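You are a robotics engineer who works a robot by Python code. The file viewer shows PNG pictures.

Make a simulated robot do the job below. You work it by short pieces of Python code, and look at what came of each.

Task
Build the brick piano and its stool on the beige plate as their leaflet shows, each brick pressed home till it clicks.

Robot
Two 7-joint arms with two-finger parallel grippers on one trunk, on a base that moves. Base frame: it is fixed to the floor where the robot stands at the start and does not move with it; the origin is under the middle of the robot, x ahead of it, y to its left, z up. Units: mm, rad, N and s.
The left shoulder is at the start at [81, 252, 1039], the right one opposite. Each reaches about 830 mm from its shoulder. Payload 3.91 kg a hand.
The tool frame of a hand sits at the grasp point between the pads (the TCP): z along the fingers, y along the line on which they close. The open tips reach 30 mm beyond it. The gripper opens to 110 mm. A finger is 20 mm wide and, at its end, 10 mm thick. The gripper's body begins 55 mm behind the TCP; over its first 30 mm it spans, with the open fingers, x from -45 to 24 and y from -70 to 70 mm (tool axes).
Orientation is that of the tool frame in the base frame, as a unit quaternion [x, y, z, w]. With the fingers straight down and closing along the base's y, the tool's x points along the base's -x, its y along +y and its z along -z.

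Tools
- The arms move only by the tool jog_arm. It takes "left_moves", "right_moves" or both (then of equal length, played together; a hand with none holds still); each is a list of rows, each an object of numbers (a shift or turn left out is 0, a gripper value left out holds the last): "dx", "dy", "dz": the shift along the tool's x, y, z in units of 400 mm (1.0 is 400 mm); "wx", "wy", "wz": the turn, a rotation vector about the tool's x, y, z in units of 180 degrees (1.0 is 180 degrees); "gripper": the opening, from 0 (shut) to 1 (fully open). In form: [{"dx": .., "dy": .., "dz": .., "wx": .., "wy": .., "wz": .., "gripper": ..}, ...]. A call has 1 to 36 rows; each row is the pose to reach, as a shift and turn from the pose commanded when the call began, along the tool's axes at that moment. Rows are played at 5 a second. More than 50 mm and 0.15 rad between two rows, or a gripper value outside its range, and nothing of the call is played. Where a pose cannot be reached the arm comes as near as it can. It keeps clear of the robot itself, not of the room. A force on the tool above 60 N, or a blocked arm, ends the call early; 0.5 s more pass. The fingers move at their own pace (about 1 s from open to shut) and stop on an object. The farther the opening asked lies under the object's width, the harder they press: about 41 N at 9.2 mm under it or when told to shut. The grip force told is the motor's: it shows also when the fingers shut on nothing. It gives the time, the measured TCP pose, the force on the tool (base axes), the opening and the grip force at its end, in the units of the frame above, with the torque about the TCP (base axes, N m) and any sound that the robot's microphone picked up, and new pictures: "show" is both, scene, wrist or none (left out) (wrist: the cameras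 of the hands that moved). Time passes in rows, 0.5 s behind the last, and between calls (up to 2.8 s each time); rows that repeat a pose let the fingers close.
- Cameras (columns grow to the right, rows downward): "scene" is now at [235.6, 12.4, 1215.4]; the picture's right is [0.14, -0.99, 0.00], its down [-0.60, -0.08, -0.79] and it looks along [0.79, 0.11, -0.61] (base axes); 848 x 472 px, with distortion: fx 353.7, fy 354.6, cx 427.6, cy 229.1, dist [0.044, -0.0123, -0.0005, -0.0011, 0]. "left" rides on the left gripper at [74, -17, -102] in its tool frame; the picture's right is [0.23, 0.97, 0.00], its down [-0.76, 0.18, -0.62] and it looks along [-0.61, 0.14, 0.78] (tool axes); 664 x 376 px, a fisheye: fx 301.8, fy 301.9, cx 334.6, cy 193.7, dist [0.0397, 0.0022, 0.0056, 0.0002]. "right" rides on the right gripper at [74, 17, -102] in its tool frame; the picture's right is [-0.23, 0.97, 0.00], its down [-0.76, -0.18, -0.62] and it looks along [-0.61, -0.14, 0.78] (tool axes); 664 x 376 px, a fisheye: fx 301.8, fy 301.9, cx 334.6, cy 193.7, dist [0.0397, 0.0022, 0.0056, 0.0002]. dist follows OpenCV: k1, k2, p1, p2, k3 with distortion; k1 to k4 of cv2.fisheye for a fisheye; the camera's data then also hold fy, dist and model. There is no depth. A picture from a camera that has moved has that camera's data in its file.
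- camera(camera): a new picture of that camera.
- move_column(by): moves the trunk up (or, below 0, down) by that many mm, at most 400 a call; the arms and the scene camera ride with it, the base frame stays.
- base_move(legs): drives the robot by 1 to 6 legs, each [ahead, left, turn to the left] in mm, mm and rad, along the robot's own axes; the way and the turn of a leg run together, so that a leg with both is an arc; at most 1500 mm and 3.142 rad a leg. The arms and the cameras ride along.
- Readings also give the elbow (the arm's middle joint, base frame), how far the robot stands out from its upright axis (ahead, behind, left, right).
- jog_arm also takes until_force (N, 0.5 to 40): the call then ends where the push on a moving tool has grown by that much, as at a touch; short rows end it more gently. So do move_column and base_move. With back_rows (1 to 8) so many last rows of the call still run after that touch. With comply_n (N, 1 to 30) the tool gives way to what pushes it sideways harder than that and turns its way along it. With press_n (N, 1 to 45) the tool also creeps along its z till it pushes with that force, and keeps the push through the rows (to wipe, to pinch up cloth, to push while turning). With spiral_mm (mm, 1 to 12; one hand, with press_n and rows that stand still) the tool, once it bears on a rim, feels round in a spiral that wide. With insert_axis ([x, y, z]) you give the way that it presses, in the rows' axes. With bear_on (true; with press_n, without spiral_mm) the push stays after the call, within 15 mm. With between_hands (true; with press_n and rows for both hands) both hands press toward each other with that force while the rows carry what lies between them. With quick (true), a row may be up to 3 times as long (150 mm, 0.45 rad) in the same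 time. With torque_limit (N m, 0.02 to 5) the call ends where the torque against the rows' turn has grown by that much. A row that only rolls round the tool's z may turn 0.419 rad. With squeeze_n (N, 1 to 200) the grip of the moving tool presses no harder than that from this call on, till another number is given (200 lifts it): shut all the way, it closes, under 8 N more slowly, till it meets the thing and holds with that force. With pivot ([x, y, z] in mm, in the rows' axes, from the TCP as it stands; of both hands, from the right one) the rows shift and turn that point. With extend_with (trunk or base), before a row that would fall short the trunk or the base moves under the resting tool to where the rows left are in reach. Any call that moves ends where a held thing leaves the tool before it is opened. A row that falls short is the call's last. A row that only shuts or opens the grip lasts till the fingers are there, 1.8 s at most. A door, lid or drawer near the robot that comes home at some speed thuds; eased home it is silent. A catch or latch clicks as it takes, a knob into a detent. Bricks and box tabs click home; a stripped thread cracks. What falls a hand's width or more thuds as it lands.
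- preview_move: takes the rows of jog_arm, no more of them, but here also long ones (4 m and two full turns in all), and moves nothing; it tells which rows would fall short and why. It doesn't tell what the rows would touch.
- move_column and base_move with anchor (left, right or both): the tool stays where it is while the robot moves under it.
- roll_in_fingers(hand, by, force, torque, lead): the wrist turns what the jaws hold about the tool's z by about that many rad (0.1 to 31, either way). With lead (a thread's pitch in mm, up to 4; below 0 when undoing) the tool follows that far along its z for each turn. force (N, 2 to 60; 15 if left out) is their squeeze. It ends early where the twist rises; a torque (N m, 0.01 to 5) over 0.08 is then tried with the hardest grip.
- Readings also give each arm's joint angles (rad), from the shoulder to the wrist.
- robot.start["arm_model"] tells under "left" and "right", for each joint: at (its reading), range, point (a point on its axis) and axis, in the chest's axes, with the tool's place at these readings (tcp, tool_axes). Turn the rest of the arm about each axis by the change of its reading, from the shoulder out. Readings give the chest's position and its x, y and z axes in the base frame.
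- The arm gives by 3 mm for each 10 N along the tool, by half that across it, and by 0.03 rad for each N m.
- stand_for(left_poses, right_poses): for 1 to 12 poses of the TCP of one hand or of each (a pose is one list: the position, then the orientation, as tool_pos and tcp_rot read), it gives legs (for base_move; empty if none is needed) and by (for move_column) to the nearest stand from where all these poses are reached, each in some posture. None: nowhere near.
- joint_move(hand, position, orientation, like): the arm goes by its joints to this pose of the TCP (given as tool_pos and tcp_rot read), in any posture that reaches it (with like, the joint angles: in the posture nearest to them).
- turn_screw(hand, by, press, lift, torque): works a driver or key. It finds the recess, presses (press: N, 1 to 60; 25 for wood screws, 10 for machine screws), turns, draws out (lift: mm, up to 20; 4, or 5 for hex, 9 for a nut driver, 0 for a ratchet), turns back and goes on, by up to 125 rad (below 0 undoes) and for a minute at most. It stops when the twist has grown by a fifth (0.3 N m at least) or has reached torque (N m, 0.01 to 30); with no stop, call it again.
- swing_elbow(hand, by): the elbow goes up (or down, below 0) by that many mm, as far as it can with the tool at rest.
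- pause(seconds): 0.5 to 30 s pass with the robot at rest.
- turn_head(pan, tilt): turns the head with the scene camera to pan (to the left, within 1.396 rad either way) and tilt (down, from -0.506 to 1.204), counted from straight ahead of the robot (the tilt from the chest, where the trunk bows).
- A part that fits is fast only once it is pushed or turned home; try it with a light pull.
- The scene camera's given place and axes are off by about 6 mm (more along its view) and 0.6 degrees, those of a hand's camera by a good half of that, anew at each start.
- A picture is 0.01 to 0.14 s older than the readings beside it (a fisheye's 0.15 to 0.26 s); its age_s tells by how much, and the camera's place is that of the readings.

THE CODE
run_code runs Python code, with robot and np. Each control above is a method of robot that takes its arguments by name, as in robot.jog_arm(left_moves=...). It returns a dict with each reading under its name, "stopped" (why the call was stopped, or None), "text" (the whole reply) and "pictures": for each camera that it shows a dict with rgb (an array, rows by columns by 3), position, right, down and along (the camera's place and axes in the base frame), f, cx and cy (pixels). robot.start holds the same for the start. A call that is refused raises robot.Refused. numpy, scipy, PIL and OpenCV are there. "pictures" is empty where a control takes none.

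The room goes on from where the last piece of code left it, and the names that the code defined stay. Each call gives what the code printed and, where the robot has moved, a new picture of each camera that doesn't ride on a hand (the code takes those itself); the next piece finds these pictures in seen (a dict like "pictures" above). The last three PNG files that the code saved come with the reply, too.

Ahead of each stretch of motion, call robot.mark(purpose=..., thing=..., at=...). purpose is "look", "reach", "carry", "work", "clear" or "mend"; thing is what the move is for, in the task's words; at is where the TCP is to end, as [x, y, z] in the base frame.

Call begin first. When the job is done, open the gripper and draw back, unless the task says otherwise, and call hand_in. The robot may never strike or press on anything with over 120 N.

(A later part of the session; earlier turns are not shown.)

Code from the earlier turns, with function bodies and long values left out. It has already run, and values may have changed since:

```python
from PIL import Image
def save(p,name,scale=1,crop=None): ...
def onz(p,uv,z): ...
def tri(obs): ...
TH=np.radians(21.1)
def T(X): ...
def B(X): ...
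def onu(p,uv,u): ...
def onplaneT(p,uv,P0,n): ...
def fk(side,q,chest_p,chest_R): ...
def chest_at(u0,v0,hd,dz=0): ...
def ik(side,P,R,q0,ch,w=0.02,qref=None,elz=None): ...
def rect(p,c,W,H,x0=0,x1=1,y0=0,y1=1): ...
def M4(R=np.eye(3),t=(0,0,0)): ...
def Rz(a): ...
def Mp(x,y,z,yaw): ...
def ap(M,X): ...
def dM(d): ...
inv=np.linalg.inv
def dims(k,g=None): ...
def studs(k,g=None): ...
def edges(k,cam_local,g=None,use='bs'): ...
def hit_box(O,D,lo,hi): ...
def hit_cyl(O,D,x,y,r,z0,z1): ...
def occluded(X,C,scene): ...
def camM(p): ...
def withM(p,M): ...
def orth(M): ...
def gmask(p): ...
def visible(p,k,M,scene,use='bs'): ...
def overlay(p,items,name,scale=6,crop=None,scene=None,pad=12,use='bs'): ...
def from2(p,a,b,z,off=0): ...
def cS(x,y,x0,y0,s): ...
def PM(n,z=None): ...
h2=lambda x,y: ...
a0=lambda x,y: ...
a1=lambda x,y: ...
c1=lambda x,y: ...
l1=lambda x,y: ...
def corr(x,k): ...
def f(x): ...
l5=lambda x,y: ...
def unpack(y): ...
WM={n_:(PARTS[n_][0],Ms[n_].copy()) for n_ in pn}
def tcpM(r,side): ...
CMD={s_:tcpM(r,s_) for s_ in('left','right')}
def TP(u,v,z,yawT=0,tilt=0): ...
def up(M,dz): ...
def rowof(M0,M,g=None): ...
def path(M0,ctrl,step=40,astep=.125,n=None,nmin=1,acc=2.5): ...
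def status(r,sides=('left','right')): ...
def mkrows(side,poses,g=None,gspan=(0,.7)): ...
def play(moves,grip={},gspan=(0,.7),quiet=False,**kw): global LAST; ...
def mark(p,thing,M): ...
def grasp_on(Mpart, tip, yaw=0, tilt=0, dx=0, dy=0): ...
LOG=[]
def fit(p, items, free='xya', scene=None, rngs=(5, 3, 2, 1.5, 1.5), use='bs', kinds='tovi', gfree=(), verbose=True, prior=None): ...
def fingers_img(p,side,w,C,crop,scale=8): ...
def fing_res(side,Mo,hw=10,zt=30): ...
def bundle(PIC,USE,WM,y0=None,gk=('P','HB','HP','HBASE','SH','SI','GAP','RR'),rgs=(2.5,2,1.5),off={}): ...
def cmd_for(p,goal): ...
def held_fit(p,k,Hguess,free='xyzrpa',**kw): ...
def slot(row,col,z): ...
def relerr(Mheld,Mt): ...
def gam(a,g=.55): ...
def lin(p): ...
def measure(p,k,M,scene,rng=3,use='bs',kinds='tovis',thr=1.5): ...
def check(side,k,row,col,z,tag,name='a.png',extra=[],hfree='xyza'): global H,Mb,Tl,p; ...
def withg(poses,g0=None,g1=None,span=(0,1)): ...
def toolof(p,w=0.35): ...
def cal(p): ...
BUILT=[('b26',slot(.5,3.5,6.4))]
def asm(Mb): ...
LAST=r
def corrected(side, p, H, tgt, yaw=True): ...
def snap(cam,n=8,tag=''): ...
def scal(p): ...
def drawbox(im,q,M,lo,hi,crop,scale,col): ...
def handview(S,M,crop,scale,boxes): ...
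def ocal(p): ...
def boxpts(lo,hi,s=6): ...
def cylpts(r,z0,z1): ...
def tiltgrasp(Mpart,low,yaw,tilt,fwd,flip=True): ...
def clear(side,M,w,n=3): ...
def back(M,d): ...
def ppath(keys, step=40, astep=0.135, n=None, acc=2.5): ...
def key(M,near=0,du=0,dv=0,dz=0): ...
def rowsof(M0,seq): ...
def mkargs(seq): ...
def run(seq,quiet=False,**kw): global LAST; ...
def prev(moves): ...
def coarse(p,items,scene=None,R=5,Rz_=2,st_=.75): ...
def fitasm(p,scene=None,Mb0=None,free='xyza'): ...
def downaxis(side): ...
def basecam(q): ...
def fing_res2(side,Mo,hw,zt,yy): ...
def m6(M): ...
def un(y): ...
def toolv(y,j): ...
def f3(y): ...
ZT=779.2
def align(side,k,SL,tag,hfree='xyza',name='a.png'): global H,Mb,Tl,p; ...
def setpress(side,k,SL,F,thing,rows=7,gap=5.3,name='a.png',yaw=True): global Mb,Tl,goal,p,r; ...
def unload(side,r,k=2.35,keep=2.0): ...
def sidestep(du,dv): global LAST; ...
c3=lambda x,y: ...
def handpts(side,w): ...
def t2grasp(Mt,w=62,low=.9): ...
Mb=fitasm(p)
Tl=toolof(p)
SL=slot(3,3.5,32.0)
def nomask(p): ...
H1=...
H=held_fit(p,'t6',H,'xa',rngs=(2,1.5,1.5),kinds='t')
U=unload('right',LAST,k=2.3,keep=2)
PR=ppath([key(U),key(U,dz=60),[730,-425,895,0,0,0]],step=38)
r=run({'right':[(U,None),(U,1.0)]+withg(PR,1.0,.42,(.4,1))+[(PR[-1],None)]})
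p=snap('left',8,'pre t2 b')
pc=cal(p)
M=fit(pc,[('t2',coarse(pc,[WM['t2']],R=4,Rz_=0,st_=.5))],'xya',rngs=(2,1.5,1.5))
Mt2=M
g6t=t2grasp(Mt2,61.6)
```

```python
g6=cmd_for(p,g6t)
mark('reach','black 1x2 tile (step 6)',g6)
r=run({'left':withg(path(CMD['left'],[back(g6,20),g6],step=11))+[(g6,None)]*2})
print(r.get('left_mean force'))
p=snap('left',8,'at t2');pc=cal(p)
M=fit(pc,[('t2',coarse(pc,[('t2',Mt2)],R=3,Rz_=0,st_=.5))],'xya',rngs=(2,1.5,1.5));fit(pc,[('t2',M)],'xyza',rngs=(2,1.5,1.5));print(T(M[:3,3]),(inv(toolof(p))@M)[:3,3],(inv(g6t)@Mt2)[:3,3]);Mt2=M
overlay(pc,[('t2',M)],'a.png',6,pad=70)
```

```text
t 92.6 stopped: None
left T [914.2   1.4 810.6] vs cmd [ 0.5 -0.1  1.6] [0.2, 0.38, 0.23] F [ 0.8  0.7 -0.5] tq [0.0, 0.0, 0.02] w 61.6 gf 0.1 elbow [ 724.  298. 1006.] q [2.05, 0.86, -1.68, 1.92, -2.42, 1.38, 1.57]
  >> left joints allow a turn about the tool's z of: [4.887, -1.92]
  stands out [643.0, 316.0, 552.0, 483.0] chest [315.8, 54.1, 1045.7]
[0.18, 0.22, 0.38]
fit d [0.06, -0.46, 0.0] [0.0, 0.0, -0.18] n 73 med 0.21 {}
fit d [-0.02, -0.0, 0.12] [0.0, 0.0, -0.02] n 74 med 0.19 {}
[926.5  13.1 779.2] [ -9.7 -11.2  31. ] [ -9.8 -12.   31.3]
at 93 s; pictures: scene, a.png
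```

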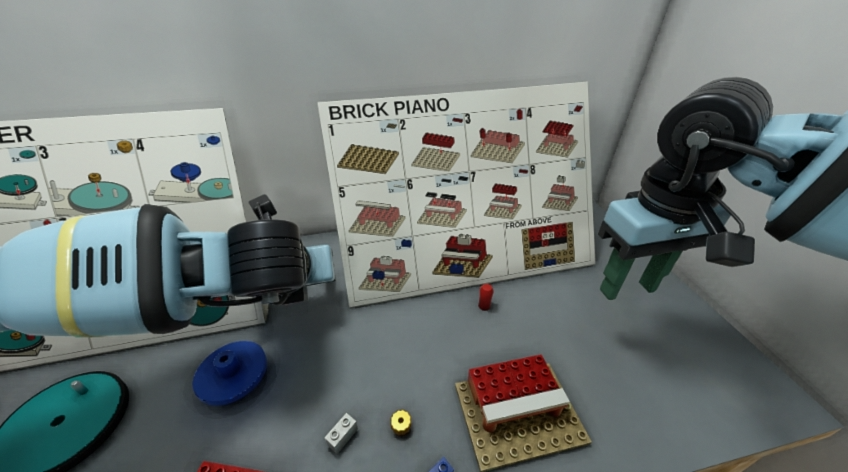

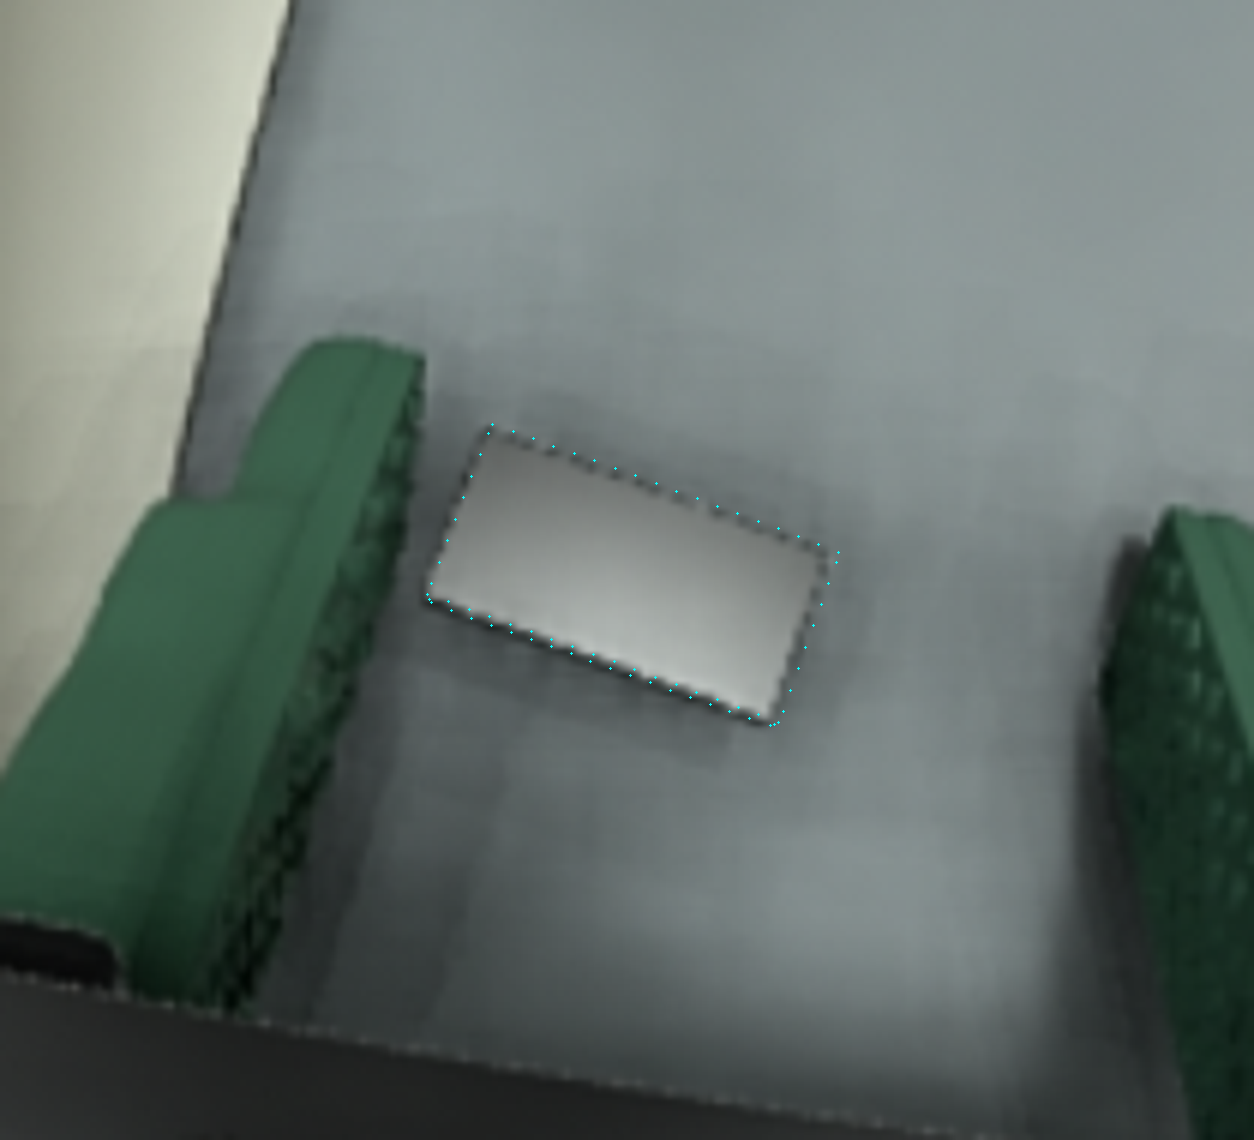

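```python
r=run({'left':[(CMD['left'],g) for g in(.50,.44,.38,.32,.26,0)]+[(CMD['left'],None)]},squeeze_n=15)
p=snap('left',8,'grip t2');pc=cal(p);Tl=toolof(p)
M0=Mp(*(Tl@M4(t=(-9.7,0,31)))[:2,3],ZT,TH)
for a in(0,-4):
    M=fit(pc,[('t2',coarse(pc,[('t2',M0@Mp(0,0,0,np.radians(a)))],R=3,Rz_=0,st_=.5))],'xya',rngs=(3,2,1.5,1.5));print(T(M[:3,3]),np.degrees(np.arctan2(M[1,0],M[0,0])-TH),(inv(Tl)@M)[:3,3])
overlay(pc,[('t2',M)],'a.png',9,pad=35)
```

```text
t 95.2 stopped: None
left T [914.2   1.3 810.6] vs cmd [ 0.4 -0.2  1.6] [0.2, 0.38, 0.23] F [-1.6 -0.5  0. ] tq [-0.02, 0.0, -0.01] w 31.1 gf 12.7 elbow [ 724.  298. 1006.] q [2.05, 0.86, -1.68, 1.92, -2.42, 1.38, 1.57]
  >> left joints allow a turn about the tool's z of: [4.887, -1.92]
  stands out [638.0, 316.0, 552.0, 483.0] chest [315.8, 54.1, 1045.7]
fit d [-0.06, -2.33, 0.0] [0.0, 0.0, 0.7] n 52 med 0.27 {}
[929.4   0.6 779.2] 0.7038698304192726 [-7.4  1.4 32.9]
fit d [-0.06, 1.09, 0.0] [0.0, 0.0, 5.05] n 56 med 0.28 {}
[929.4   5.1 779.2] 1.0523199376600616 [-7.4 -3.2 32.9]
at 95 s; pictures: scene, a.png
```

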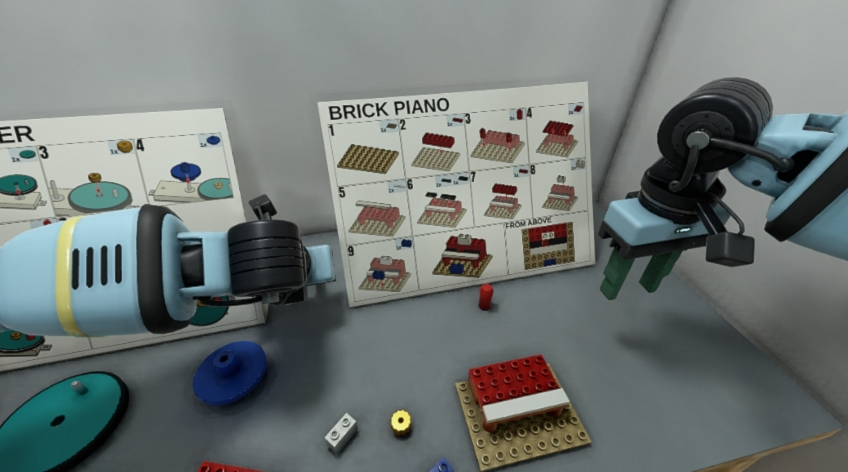

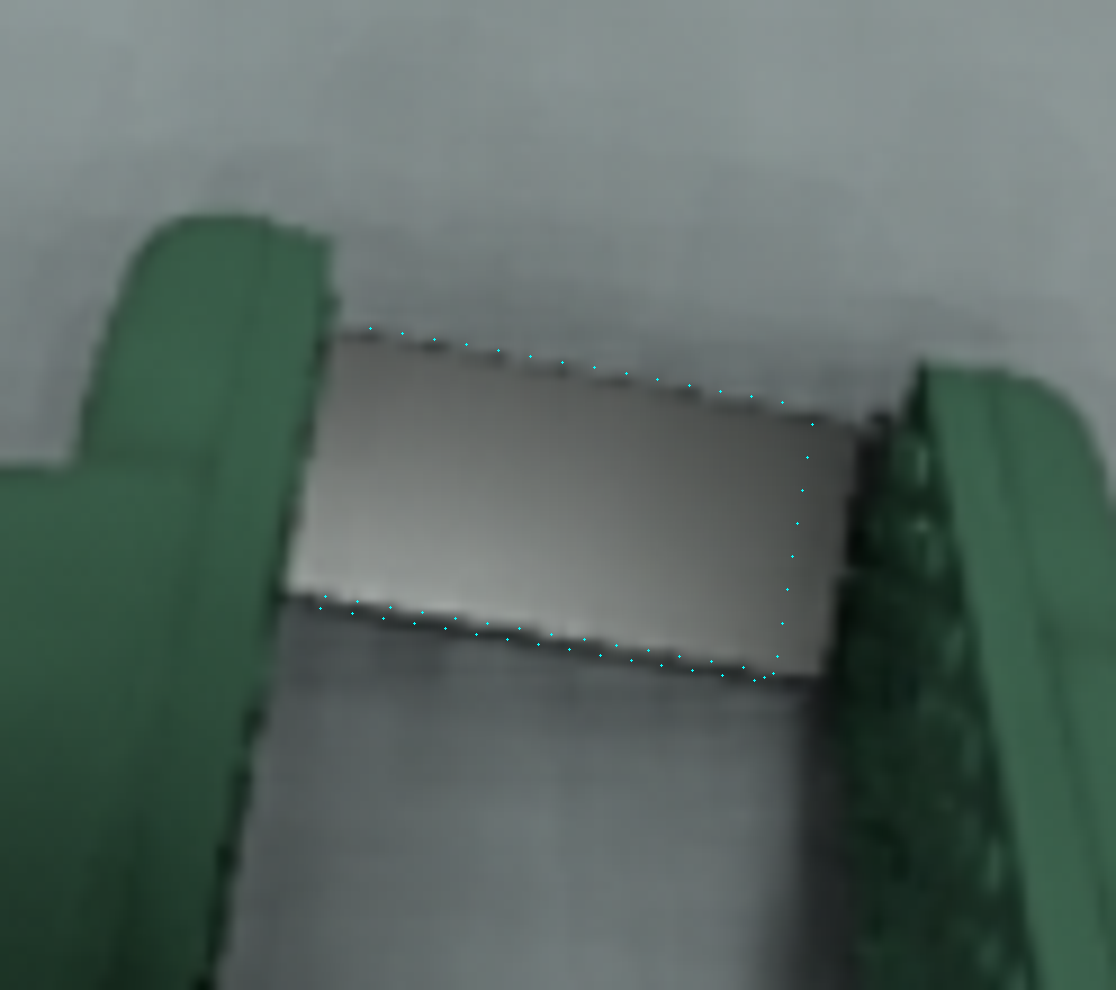

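```python
H=inv(Tl)@M;H[1,3]=0.1;Mh=fit(pc,[('t2',Tl@H)],'xa',rngs=(2,1.5,1.5));H=inv(Tl)@Mh;print(H[:3,3],np.degrees(np.arctan2(Mh[1,0],Mh[0,0])-TH))
SL=slot(2,1.5,32.0)
goal=cmd_for(p,WM['base'][1]@SL@inv(H));hov=up(goal,12);print(key(goal,180))
P=ppath([key(CMD['left'],180),key(back(CMD['left'],75),180,dz=5),key(goal,180,du=90,dv=130,dz=70),key(goal,180,dz=50),key(hov,180)],step=36)
for M in P: print(T(M[:3,3]),clear('left',M,31,2))
prev({'left':P+[goal]})
```

```text
fit d [-0.01, 0.0, 0.0] [0.0, 0.0, -0.5] n 51 med 0.32 {}
[-7.4  0.1 32.9] 0.5520314973953381
[np.float64(645.571712355604), np.float64(-218.38461464978707), np.float64(841.8426510531971), np.float64(178.94830324150496), np.float64(-1.1389463604765924), np.float64(39.89652431044636)]
[905.1   1.1 819.6] [('body-gear', 22.7), ('fing-gear', 23.3)]
[886.7  -1.7 839.5] [('fing-gear', 26.2), ('fing-piano', 32.3)]
[861.4  -9.7 860.9] [('fing-piano', 29.8), ('fing-gear', 39.8)]
[834.5 -22.4 877.7] [('fing-piano', 41.1), ('fing-gear', 64.4)]
[807.1 -39.  889.5] [('fing-piano', 67.4), ('fing-bgear', 76.7)]
[780.1 -58.5 897.4] [('fing-bgear', 90.0), ('fing-piano', 94.6)]
[754.4 -80.2 902.6] [('fing-bgear', 109.3), ('fing-yel', 112.6)]
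[ 730.1 -104.2  905. ] [('fing-yel', 98.0), ('conn-yel', 129.2)]
[ 707.9 -130.1  904.5] [('fing-yel', 86.6), ('conn-yel', 131.0)]
[ 687.7 -157.5  901.2] [('fing-yel', 78.0), ('fing-peg', 132.9)]
[ 668.8 -184.9  894. ] [('fing-yel', 74.6), ('fing-peg', 130.4)]
[ 651.7 -209.5  878.1] [('fing-yel', 75.0), ('conn-table', 119.2)]
[ 646.  -217.8  860.6] [('fing-yel', 71.6), ('conn-table', 101.8)]
[ 645.6 -218.4  853.8] [('fing-yel', 69.1), ('conn-table', 95.0)]
15 rows; every row is in reach
at 95 s; pictures: scene
```

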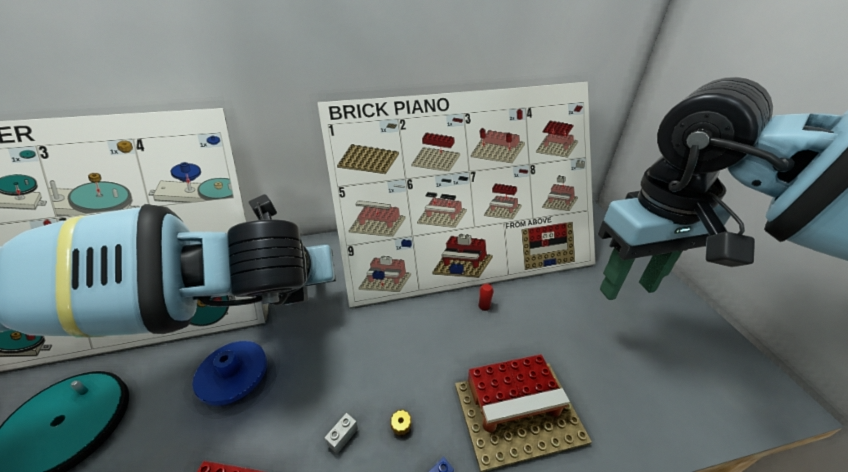

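```python
mark('carry','black 1x2 tile (step 6)',goal)
r=run({'left':withg(P)+[(hov,None)]*2})
E=align('left','t2',SL,'hover t2 place',hfree='xa');save(p,'l.png',2)
save(gam(overlay(cal(p),[('t2',Tl@H)],None,10,pad=25),.7),'b.png')
```

```text
t 98.5 stopped: None
left T [ 645.7 -220.4  853.6] vs cmd [ 0.2 -2.1 -0.2] [0.06, 0.26, 0.08] F [-0.7  0.4 -0.4] tq [0.02, -0.01, 0.01] w 31.1 gf 12.4 elbow [ 706.    9. 1106.] q [2.39, -0.05, -1.86, 1.98, -1.96, 1.71, 2.38]
  >> left joints allow a turn about the tool's z of: [3.84, -0.698]
  stands out [636.0, 316.0, 310.0, 482.0] chest [313.9, 55.3, 1048.9]
fit d [-0.29, 0.0, 0.0] [0.0, 0.0, 0.51] n 54 med 0.27 {}
 held [-7.66, 0.1, 32.71] [-61.23, -0.51, 168.2]
fit d [-0.32, 0.07, 0.28] [0.0, 0.0, -0.21] n 540 med 0.19 {}
 base at [ 651.4 -249.4  779.5] -0.76
fit d [0.23, -0.08, -0.22] [-0.19, -0.43, 0.0] n 506 med 0.17 {}
 held vs slot [1.06, -1.25, 12.21] [-0.05, -0.01, 0.69]
 held vs slot [1.16, -1.32, 12.46] [0.14, 0.41, 0.68]
at 99 s; pictures: scene, a.png, l.png, b.png
```

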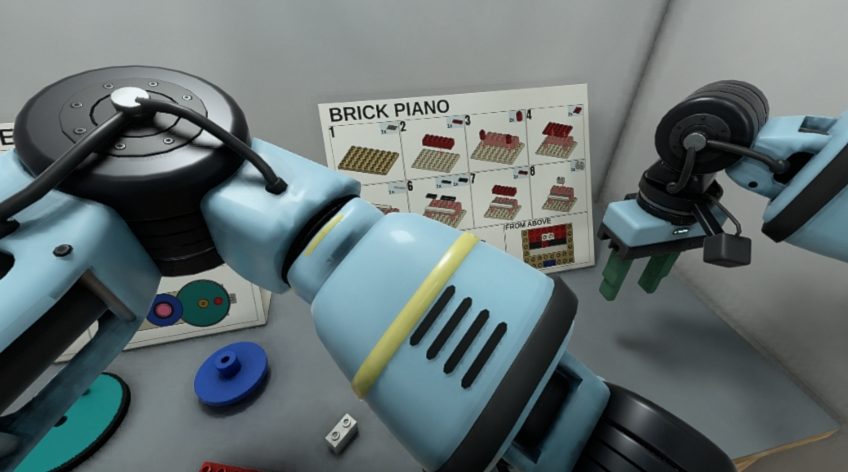

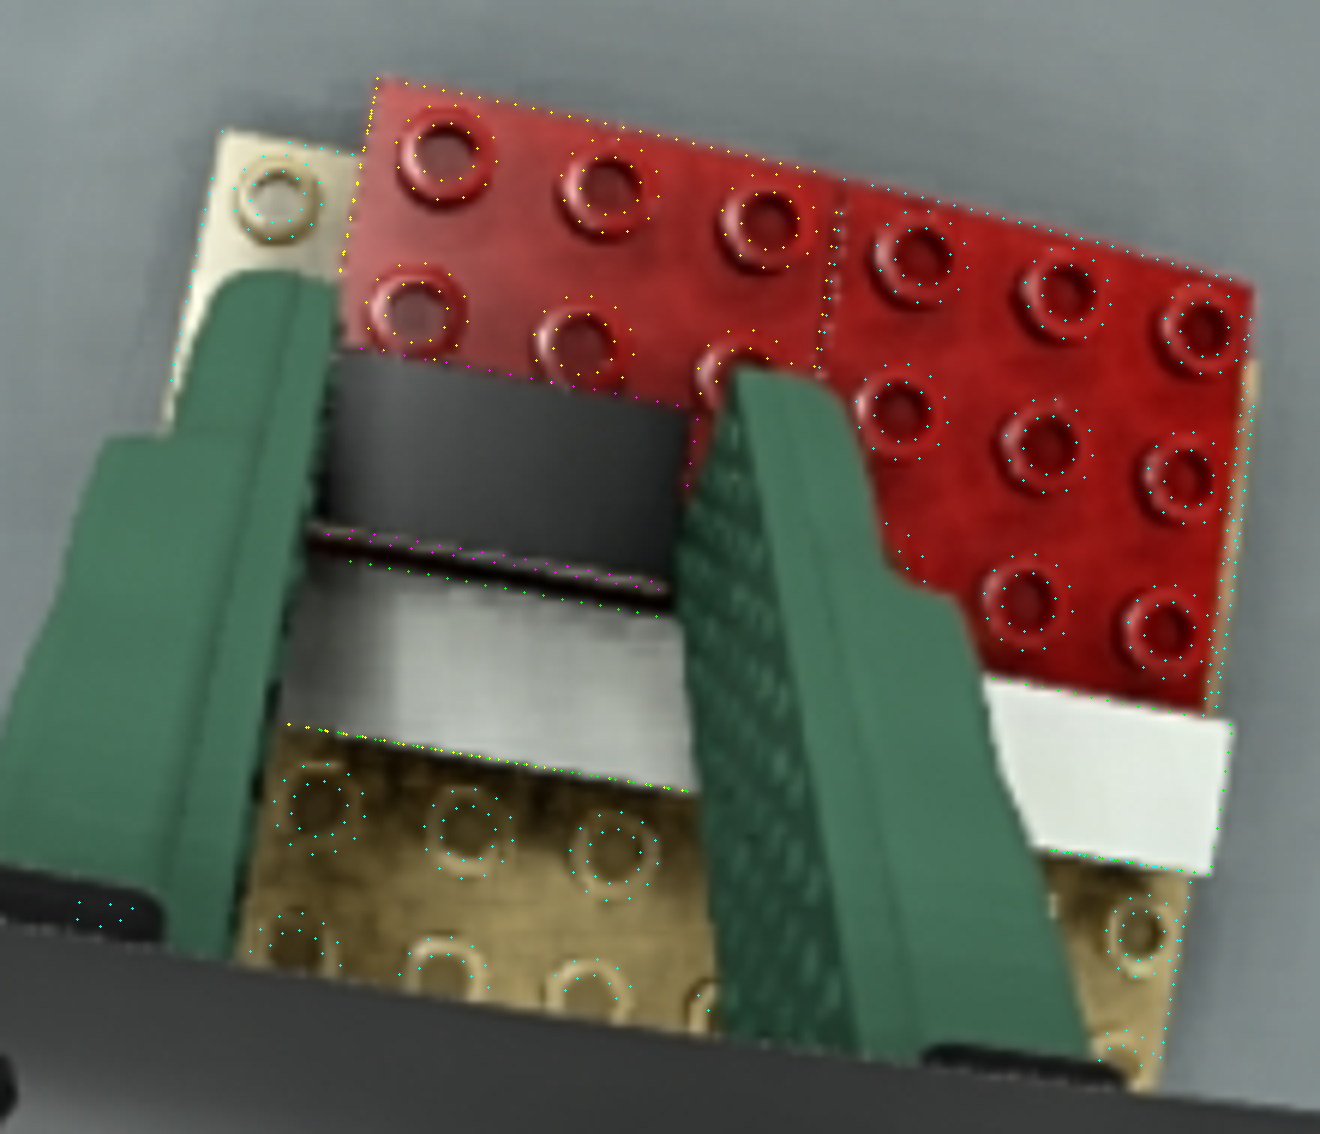

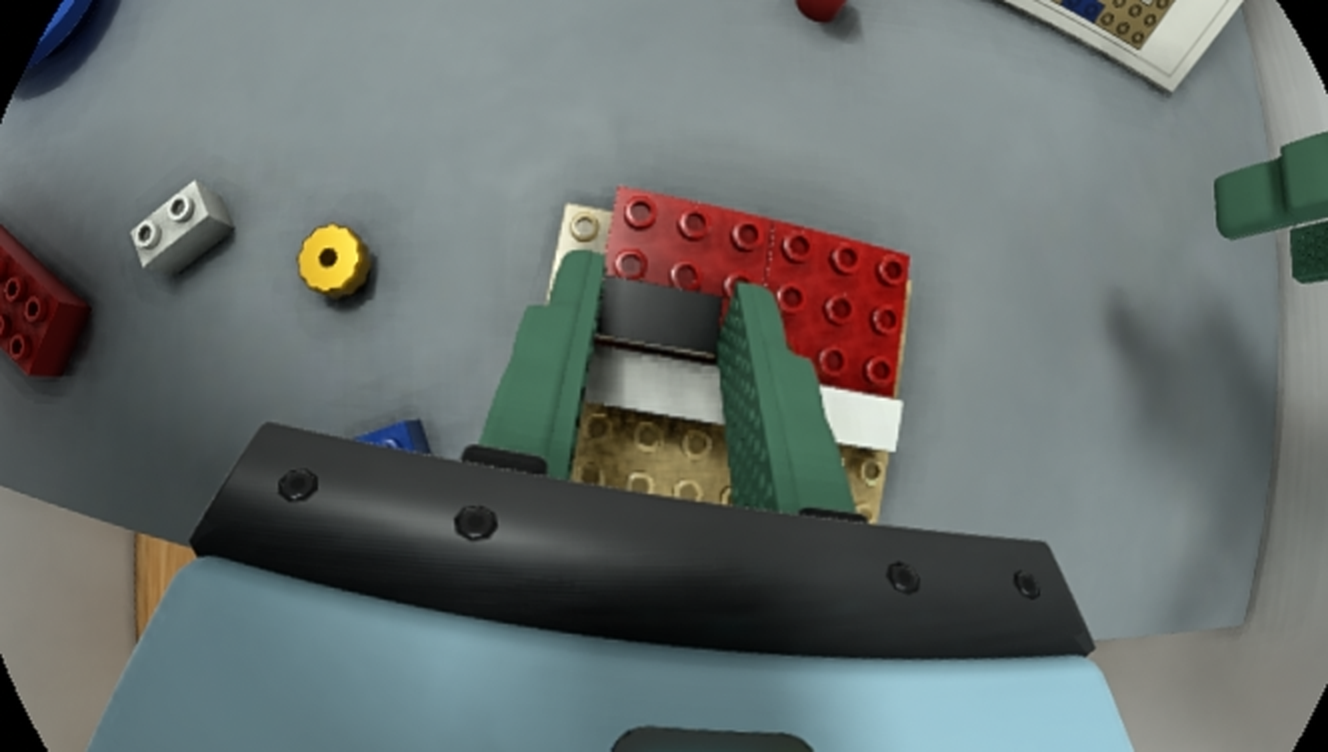

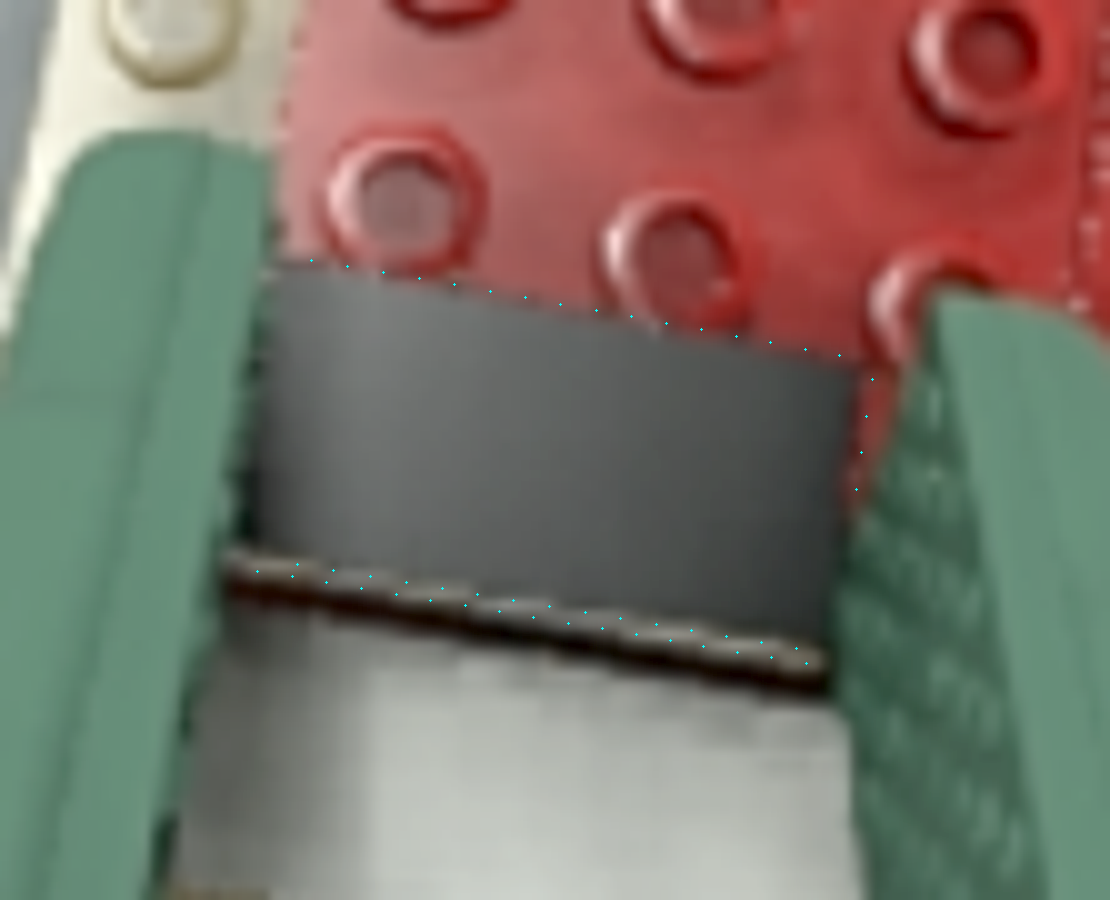

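```python
pc=cal(p)
for fr in('xya','xypa','xyzpa'):
    Mh=fit(pc,[('t2',Tl@H)],fr,rngs=(2,1.5,1.2,1.2));relerr(Mh,Mb@SL);print((inv(Tl)@Mh)[:3,3].round(2).tolist())
Mh=fit(pc,[('t2',Tl@H)],'xya',rngs=(2,1.5,1.2,1.2),kinds='t');relerr(Mh,Mb@SL);print((inv(Tl)@Mh)[:3,3].round(2).tolist())
a=np.hstack([gam(np.array(Image.fromarray(q['rgb']).crop((290,130,370,190)).resize((800,600),Image.BICUBIC)),.7) for q in(LOG[-2],p)]);save(a,'a.png')
```

```text
fit d [0.02, 0.35, 0.0] [0.0, 0.0, 0.05] n 55 med 0.25 {}
 held vs slot [1.07, -0.91, 12.21] [-0.05, -0.01, 0.74]
[-7.65, -0.24, 32.72]
fit d [-0.16, 0.3, 0.0] [0.0, 2.79, -0.14] n 56 med 0.12 {}
 held vs slot [0.89, -0.96, 12.21] [-0.07, 2.78, 0.55]
[-7.79, -0.19, 32.6]
fit d [-0.14, 0.26, -0.17] [0.0, 2.81, -0.13] n 57 med 0.11 {}
 held vs slot [0.91, -1.0, 12.04] [-0.07, 2.79, 0.56]
[-7.88, -0.15, 32.75]
fit d [0.14, 0.37, 0.0] [0.0, 0.0, -0.2] n 38 med 0.2 {}
 held vs slot [1.2, -0.88, 12.21] [-0.05, -0.01, 0.48]
[-7.56, -0.27, 32.8]
at 99 s; pictures: a.png
```

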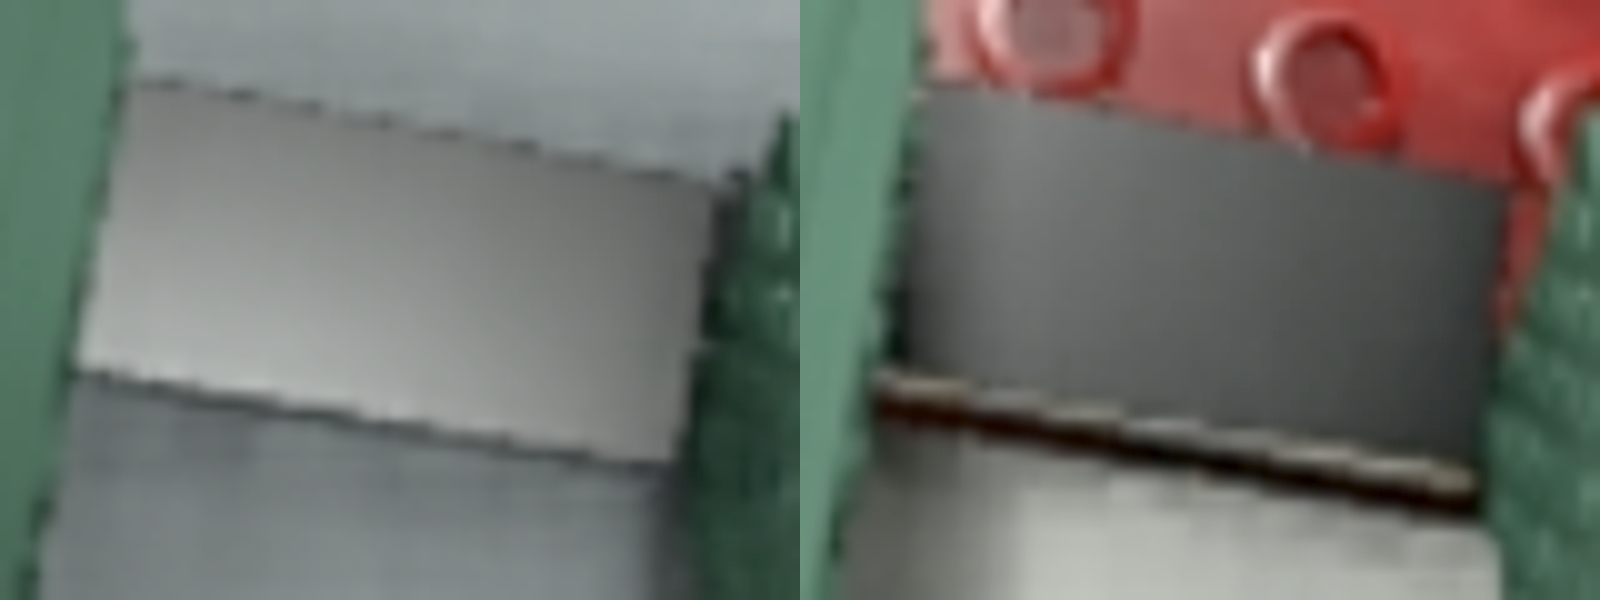

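```python
H=inv(Tl)@Mh;H[:3,3]=(-7.62,-0.25,32.75)
goal=corrected('left',p,H,Mb@SL@M4(t=(.2,0,0)))
r=run({'left':withg(path(CMD['left'],[up(goal,5.5)],n=2))},quiet=True)
mark('work','black 1x2 tile (step 6)',goal)
r=run({'left':[(CMD['left'],None)]*5},press_n=4,insert_axis=downaxis('left'))
CMD['left']=up(goal,3.3)
E=align('left','t2',SL,'t2 set',hfree='xya')
```

```text
t 100.4 stopped: None
left T [ 644.7 -216.9  844.2] vs cmd [ 0.1  0.4 -2.9] [-0.0, 0.6, -0.08] F [0.4 0.1 4.9] tq [-0.01, -0.05, 0.01] w 31.1 gf 12.4 elbow [ 705.    9. 1104.] q [2.38, -0.05, -1.88, 1.99, -1.99, 1.71, 2.4]
  >> left joints allow a turn about the tool's z of: [3.142, -0.698]
  stands out [635.0, 316.0, 310.0, 482.0] chest [313.7, 55.3, 1048.9]
fit d [-0.28, -0.19, 0.0] [0.0, 0.0, 0.31] n 52 med 0.39 {}
 held [-7.84, -0.05, 32.57] [-61.2, -0.57, 168.1]
fit d [0.11, 0.01, 0.22] [0.0, 0.0, -0.03] n 611 med 0.17 {}
 base at [ 651.8 -249.5  779.4] -0.58
fit d [0.05, 0.01, -0.03] [0.09, -0.11, 0.03] n 604 med 0.18 {}
 held vs slot [-0.37, -0.1, 3.35] [-0.08, -0.05, 0.16]
 held vs slot [-0.34, -0.07, 3.31] [-0.17, 0.06, 0.13]
at 100 s; pictures: scene, a.png
```

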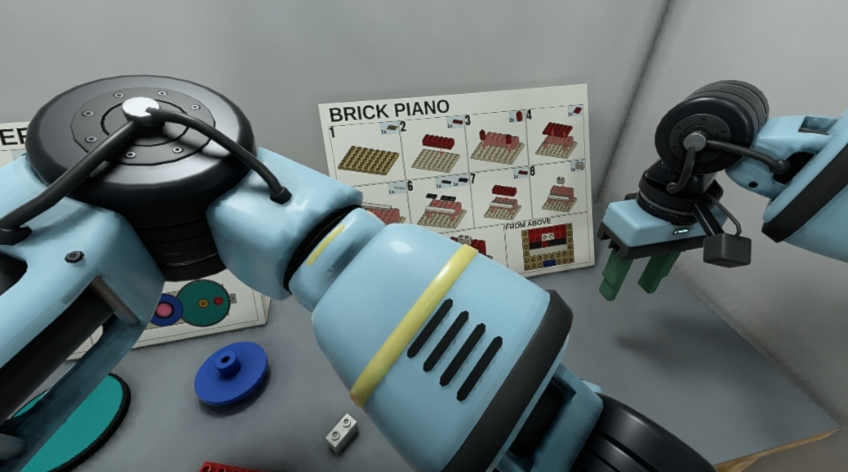

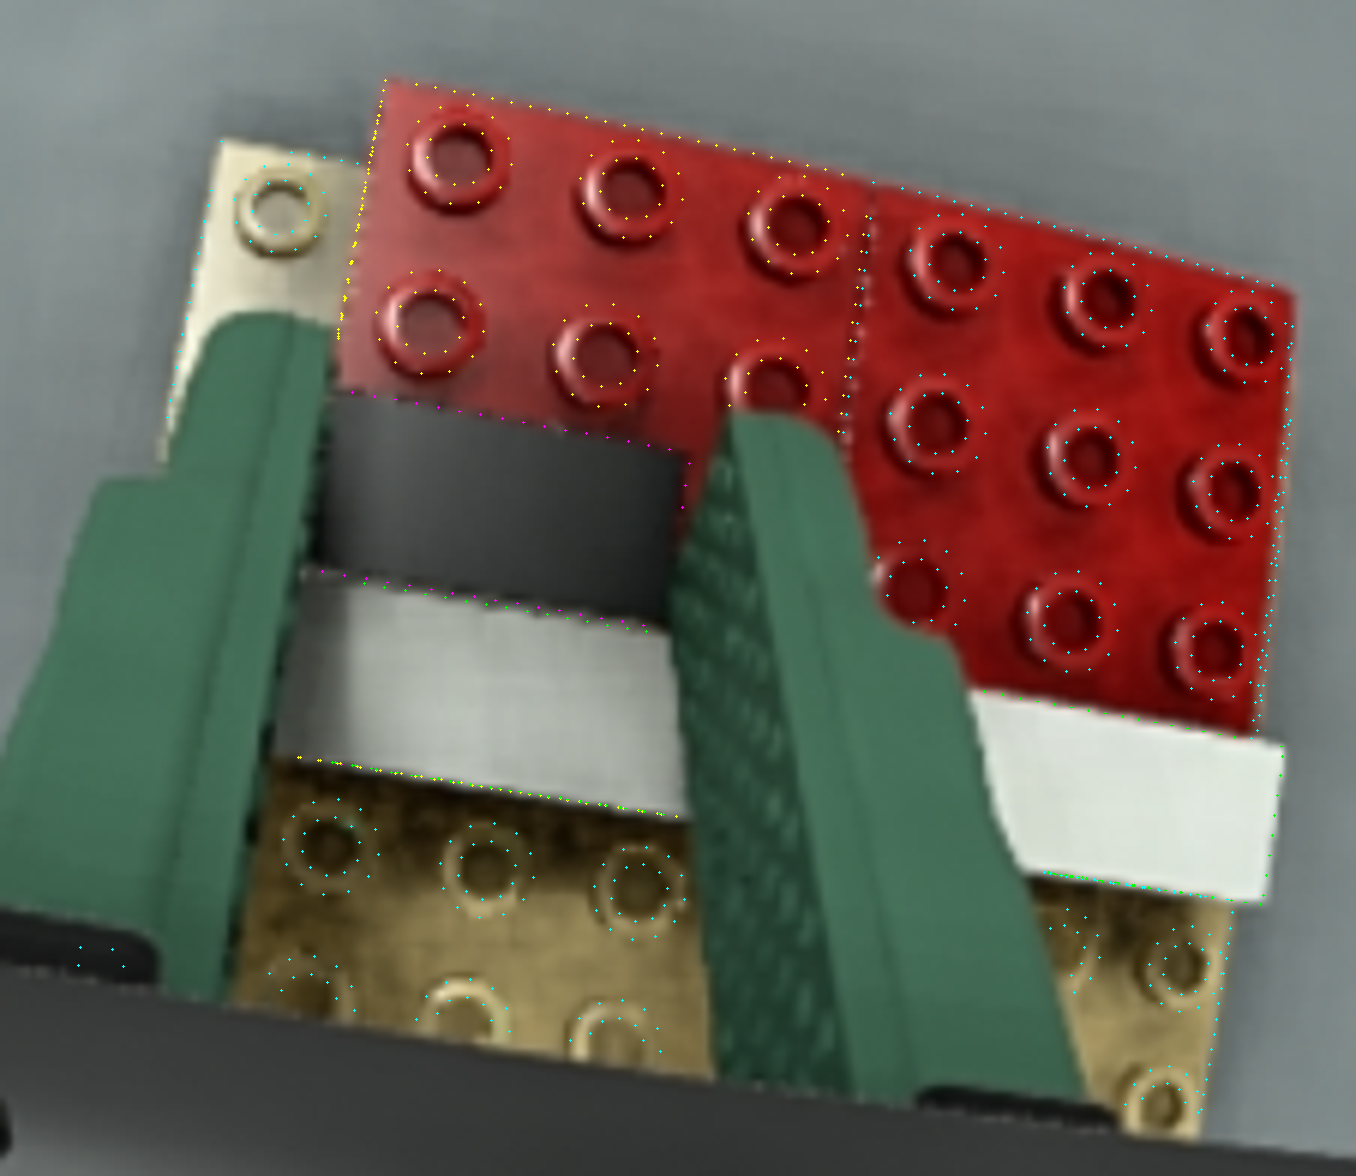

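```python
A0=CMD['left'].copy();CMD['left']=up(A0,-2.0)
U=up(A0,-0.3);U2=M4(t=B([3.7,0,7.5]))@A0
r=run({'left':[(U,0.34),(U,None),(up(A0,5),None),(U2,None),(U2,None),(U2,0)]},squeeze_n=15)
p=snap('left',8,'t2 before press');Tl=toolof(p);Mb=fitasm(p,[('t2',Mb@SL)]);print((inv(Mb@SL)@Tl@M4(t=(-10,0,30)))[:3,3])
save(gam(overlay(cal(p),[('t2',Mb@SL)],None,8,pad=40),.7),'a.png')
```

```text
t 103.8 stopped: None
left T [ 648.1 -217.   852.8] vs cmd [-0.2  0.4  0.4] [0.0, 0.21, 0.08] F [-1.   0.6  0.4] tq [0.02, 0.0, 0.02] w 0.0 gf 21.8 elbow [ 703.   12. 1103.] q [2.39, -0.04, -1.86, 1.99, -1.97, 1.71, 2.37]
  >> left joints allow a turn about the tool's z of: [4.014, -0.698]
  stands out [636.0, 316.0, 311.0, 482.0] chest [314.0, 55.3, 1048.9]
fit d [0.11, -0.34, 0.13] [0.0, 0.0, -0.13] n 543 med 0.18 {}
 base at [ 651.7 -252.2  779.3] -0.68
[-0.   2.7 12.3]
Traceback (most recent call last):
  File "code79", line 6, in <module>
    save(gam(overlay(cal(p),[('t2',Mb@SL)],None,8,pad=40),.7),'a.png')
             ~~~~~~~^^^^^^^^^^^^^^^^^^^^^^^^^^^^^^^^^^^^^
  File "code10", line 102, in overlay
    if crop is None: crop=(max(0,int(A[:,0].min()-pad)),max(0,int(A[:,1].min()-pad)),min(W,int(A[:,0].max()+pad)),min(H,int(A[:,1].max()+pad)))
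                                     ~~~~~~~~~~^^
ValueError: zero-size array to reduction operation minimum which has no identity
at 104 s; pictures: scene
```

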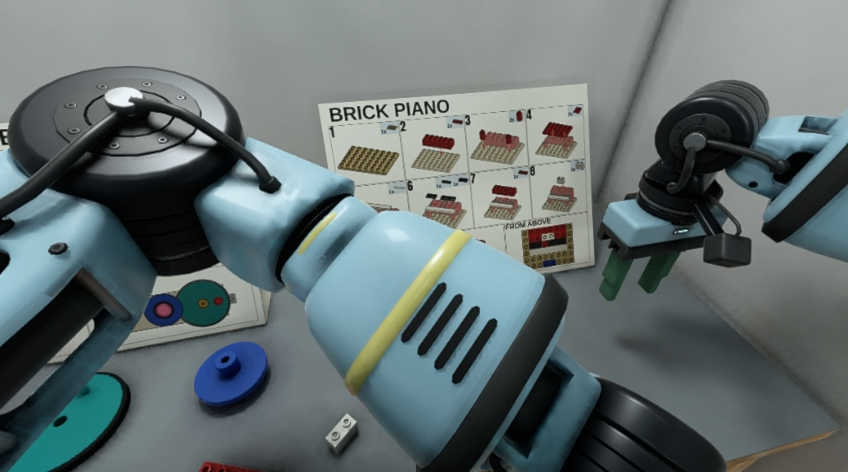

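```python
save(gam(overlay(cal(p),asm(Mb)+[('t2',Mb@SL)],None,6),.7),'a.png')
```

```text
at 104 s; pictures: a.png
```

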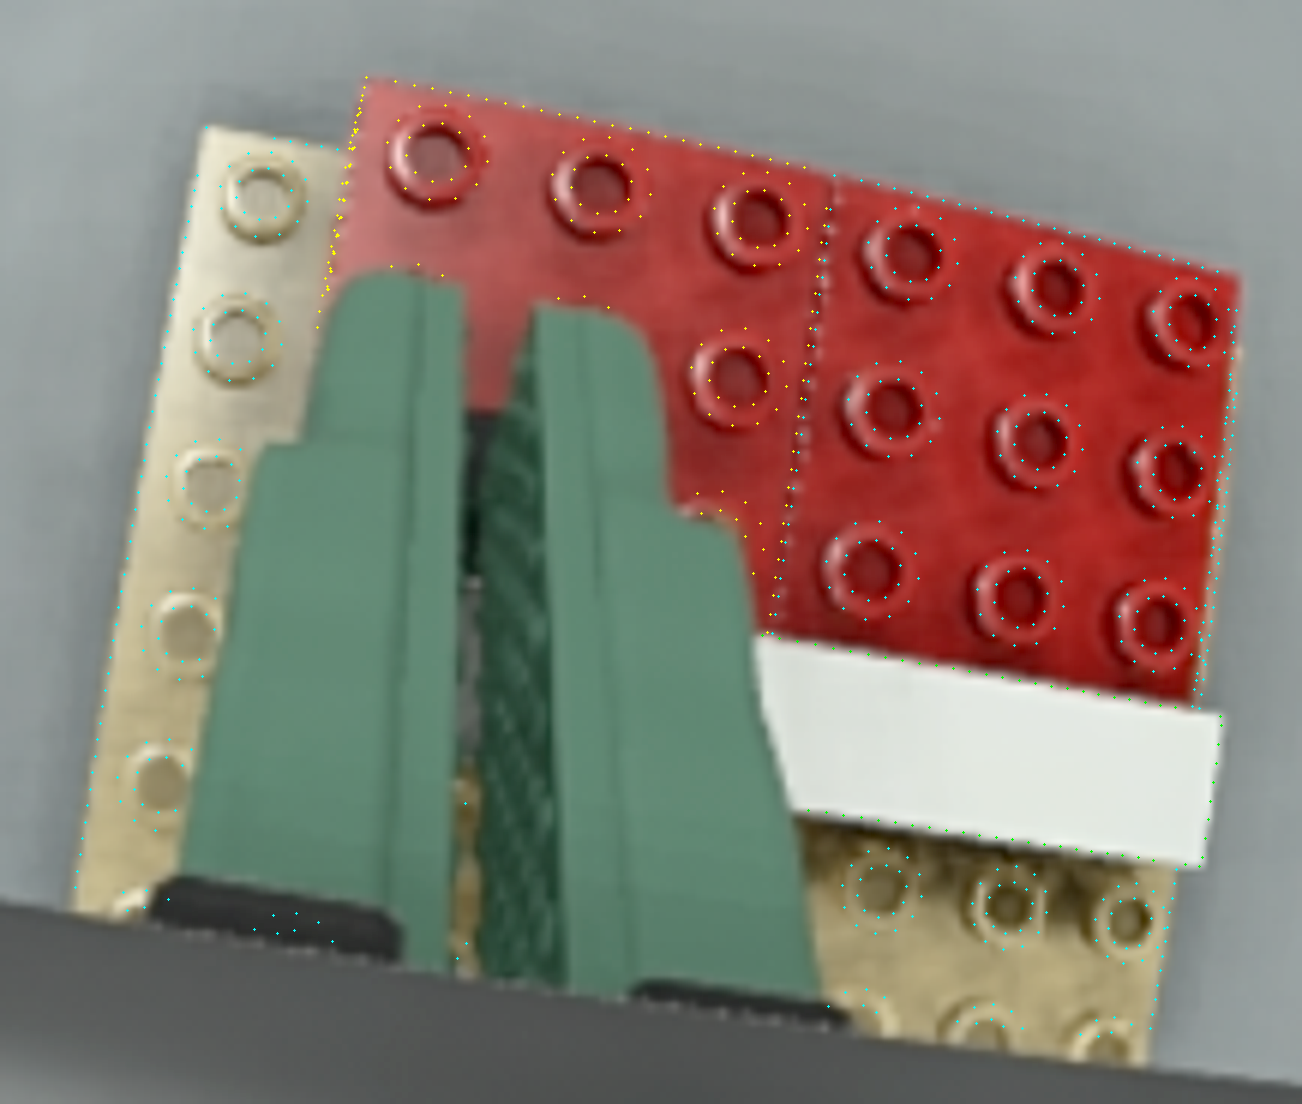

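```python
U=M4(t=B([0,-2.6,-1.5]))@CMD['left']
r=run({'left':[(U,None)]},quiet=True)
r=run({'left':[(CMD['left'],None)]*6},press_n=16,insert_axis=downaxis('left'))
CMD['left']=up(U,-4.4)
p=snap('left',8,'t2 pressed');Tl=toolof(p);Mb=fitasm(p,[('t2',Mb@SL)],Mb);print((inv(Mb@SL)@Tl@M4(t=(-10,0,30)))[:3,3])
```

```text
t 105.9 stopped: None
left T [ 647.9 -221.5  847.8] vs cmd [-0.5 -1.6 -3.1] [-0.06, 0.92, -0.1] F [ 1.6  0.5 15.2] tq [0.06, -0.18, 0.04] w 0.0 gf 21.6 elbow [ 705.    7. 1098.] q [2.38, -0.05, -1.87, 1.98, -1.99, 1.71, 2.38]
  >> left joints allow a turn about the tool's z of: [2.967, -0.698]
  >> heard: click
  stands out [635.0, 316.0, 310.0, 482.0] chest [312.5, 54.0, 1048.8]
fit d [-0.09, -0.19, -1.18] [0.0, 0.0, 0.1] n 638 med 0.2 {}
 base at [ 651.9 -252.3  778.2] -0.58
[0.  0.1 6.7]
at 106 s; pictures: scene
```

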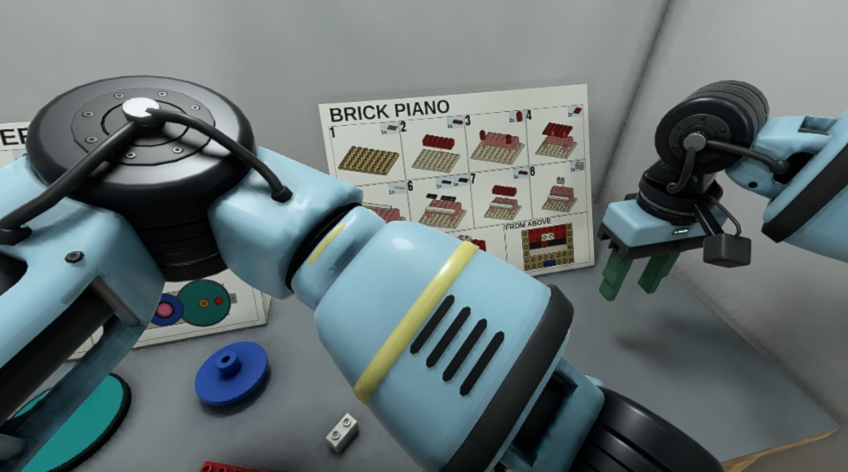

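```python
BUILT.append(('t2',slot(2,1.5,32.0)));WM['base']=('base',Mp(*B([652.6,-252.8,0])[:2],ZT,TH+np.radians(-.58)))
CMD['left']=M4(t=B([0,-.4,0]))@CMD['left'];CMD['left'][2,3]=847.2-15.2/2.4
M=WM['t3'][1].copy();M[2,3]=ZT;g8=grasp_on(M,2.0,0,dx=3.5);h8=up(g8,28)
P=ppath([key(CMD['left'],180),key(CMD['left'],175,dz=75),[705,-20,930,130,0,15],[720,200,930,85,0,0],[670,420,930,45,0,0],key(h8,dz=75),key(h8)],step=44,astep=.135)
for M in P: print(T(M[:3,3]),round(key(M,100)[3]),clear('left',M,58,2))
print(clear('left',g8,58));prev({'left':P+[g8]})
```

```text
[ 648.8 -218.8  858.3] 178 [('fing-yel', 59.5), ('conn-table', 99.6)]
[ 652.8 -204.6  889.6] 175 [('fing-yel', 73.8), ('conn-table', 132.6)]
[ 660.8 -176.4  910.4] 168 [('fing-yel', 88.2), ('fing-peg', 145.7)]
[ 668.8 -148.2  919.2] 161 [('fing-yel', 96.9), ('fing-peg', 157.5)]
[ 676.7 -120.   922.9] 154 [('fing-yel', 90.7), ('fing-bgear', 159.9)]
[684.4 -91.2 924.8] 147 [('fing-yel', 89.4), ('fing-bgear', 138.8)]
[691.3 -61.5 926.4] 140 [('fing-yel', 92.5), ('fing-bgear', 120.7)]
[697.5 -30.7 927.8] 133 [('fing-yel', 104.7), ('fing-bgear', 107.2)]
[702.8   1.2 928.8] 126 [('fing-bhub', 91.6), ('fing-bgear', 99.8)]
[707.3  34.2 929.5] 119 [('fing-bhub', 81.9), ('fing-bgear', 97.1)]
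[710.8  68.5 929.9] 112 [('fing-bhub', 79.2), ('fing-bgear', 96.7)]
[713.3 104.1 930. ] 105 [('fing-bhub', 79.2), ('fing-bgear', 96.1)]
[714.2 140.8 930. ] 97 [('fing-bhub', 88.2), ('fing-board', 95.0)]
[713.3 178.8 930. ] 90 [('fing-ax2', 76.9), ('fing-teal', 90.2)]
[710.2 217.9 930. ] 82 [('fing-ax2', 71.5), ('fing-ax1', 84.7)]
[705.  258.3 930. ] 75 [('fing-ax1', 57.8), ('fing-ax2', 81.0)]
[697.2 299.8 930. ] 67 [('fing-ax1', 48.9), ('fing-pink', 80.9)]
[687.3 342.3 929.8] 59 [('fing-pink', 65.8), ('fing-ax1', 66.2)]
[675.9 384.5 928.9] 52 [('fing-pink', 67.2), ('fing-ax1', 88.6)]
[662.4 426.1 926.9] 45 [('fing-pink', 85.7), ('fing-board', 93.7)]
[645.8 466.4 923.1] 39 [('wrist-wallL', 76.8), ('body-wallL', 79.3)]
[626.9 503.  909.9] 35 [('wrist-wallL', 40.0), ('body-wallL', 41.5)]
[616.1 523.8 873.9] 32 [('wrist-wallL', 19.3), ('body-wallL', 20.2)]
[614.3 527.2 848. ] 32 [('wrist-wallL', 15.8), ('body-wallL', 16.6)]
[614.2 527.4 839.2] 32 [('wrist-wallL', 15.6), ('body-wallL', 16.4)]
[('wrist-wallL', 15.6), ('body-wallL', 16.4), ('fing-wallL', 34.8)]
26 rows; every row is in reach
at 106 s; pictures: scene
```

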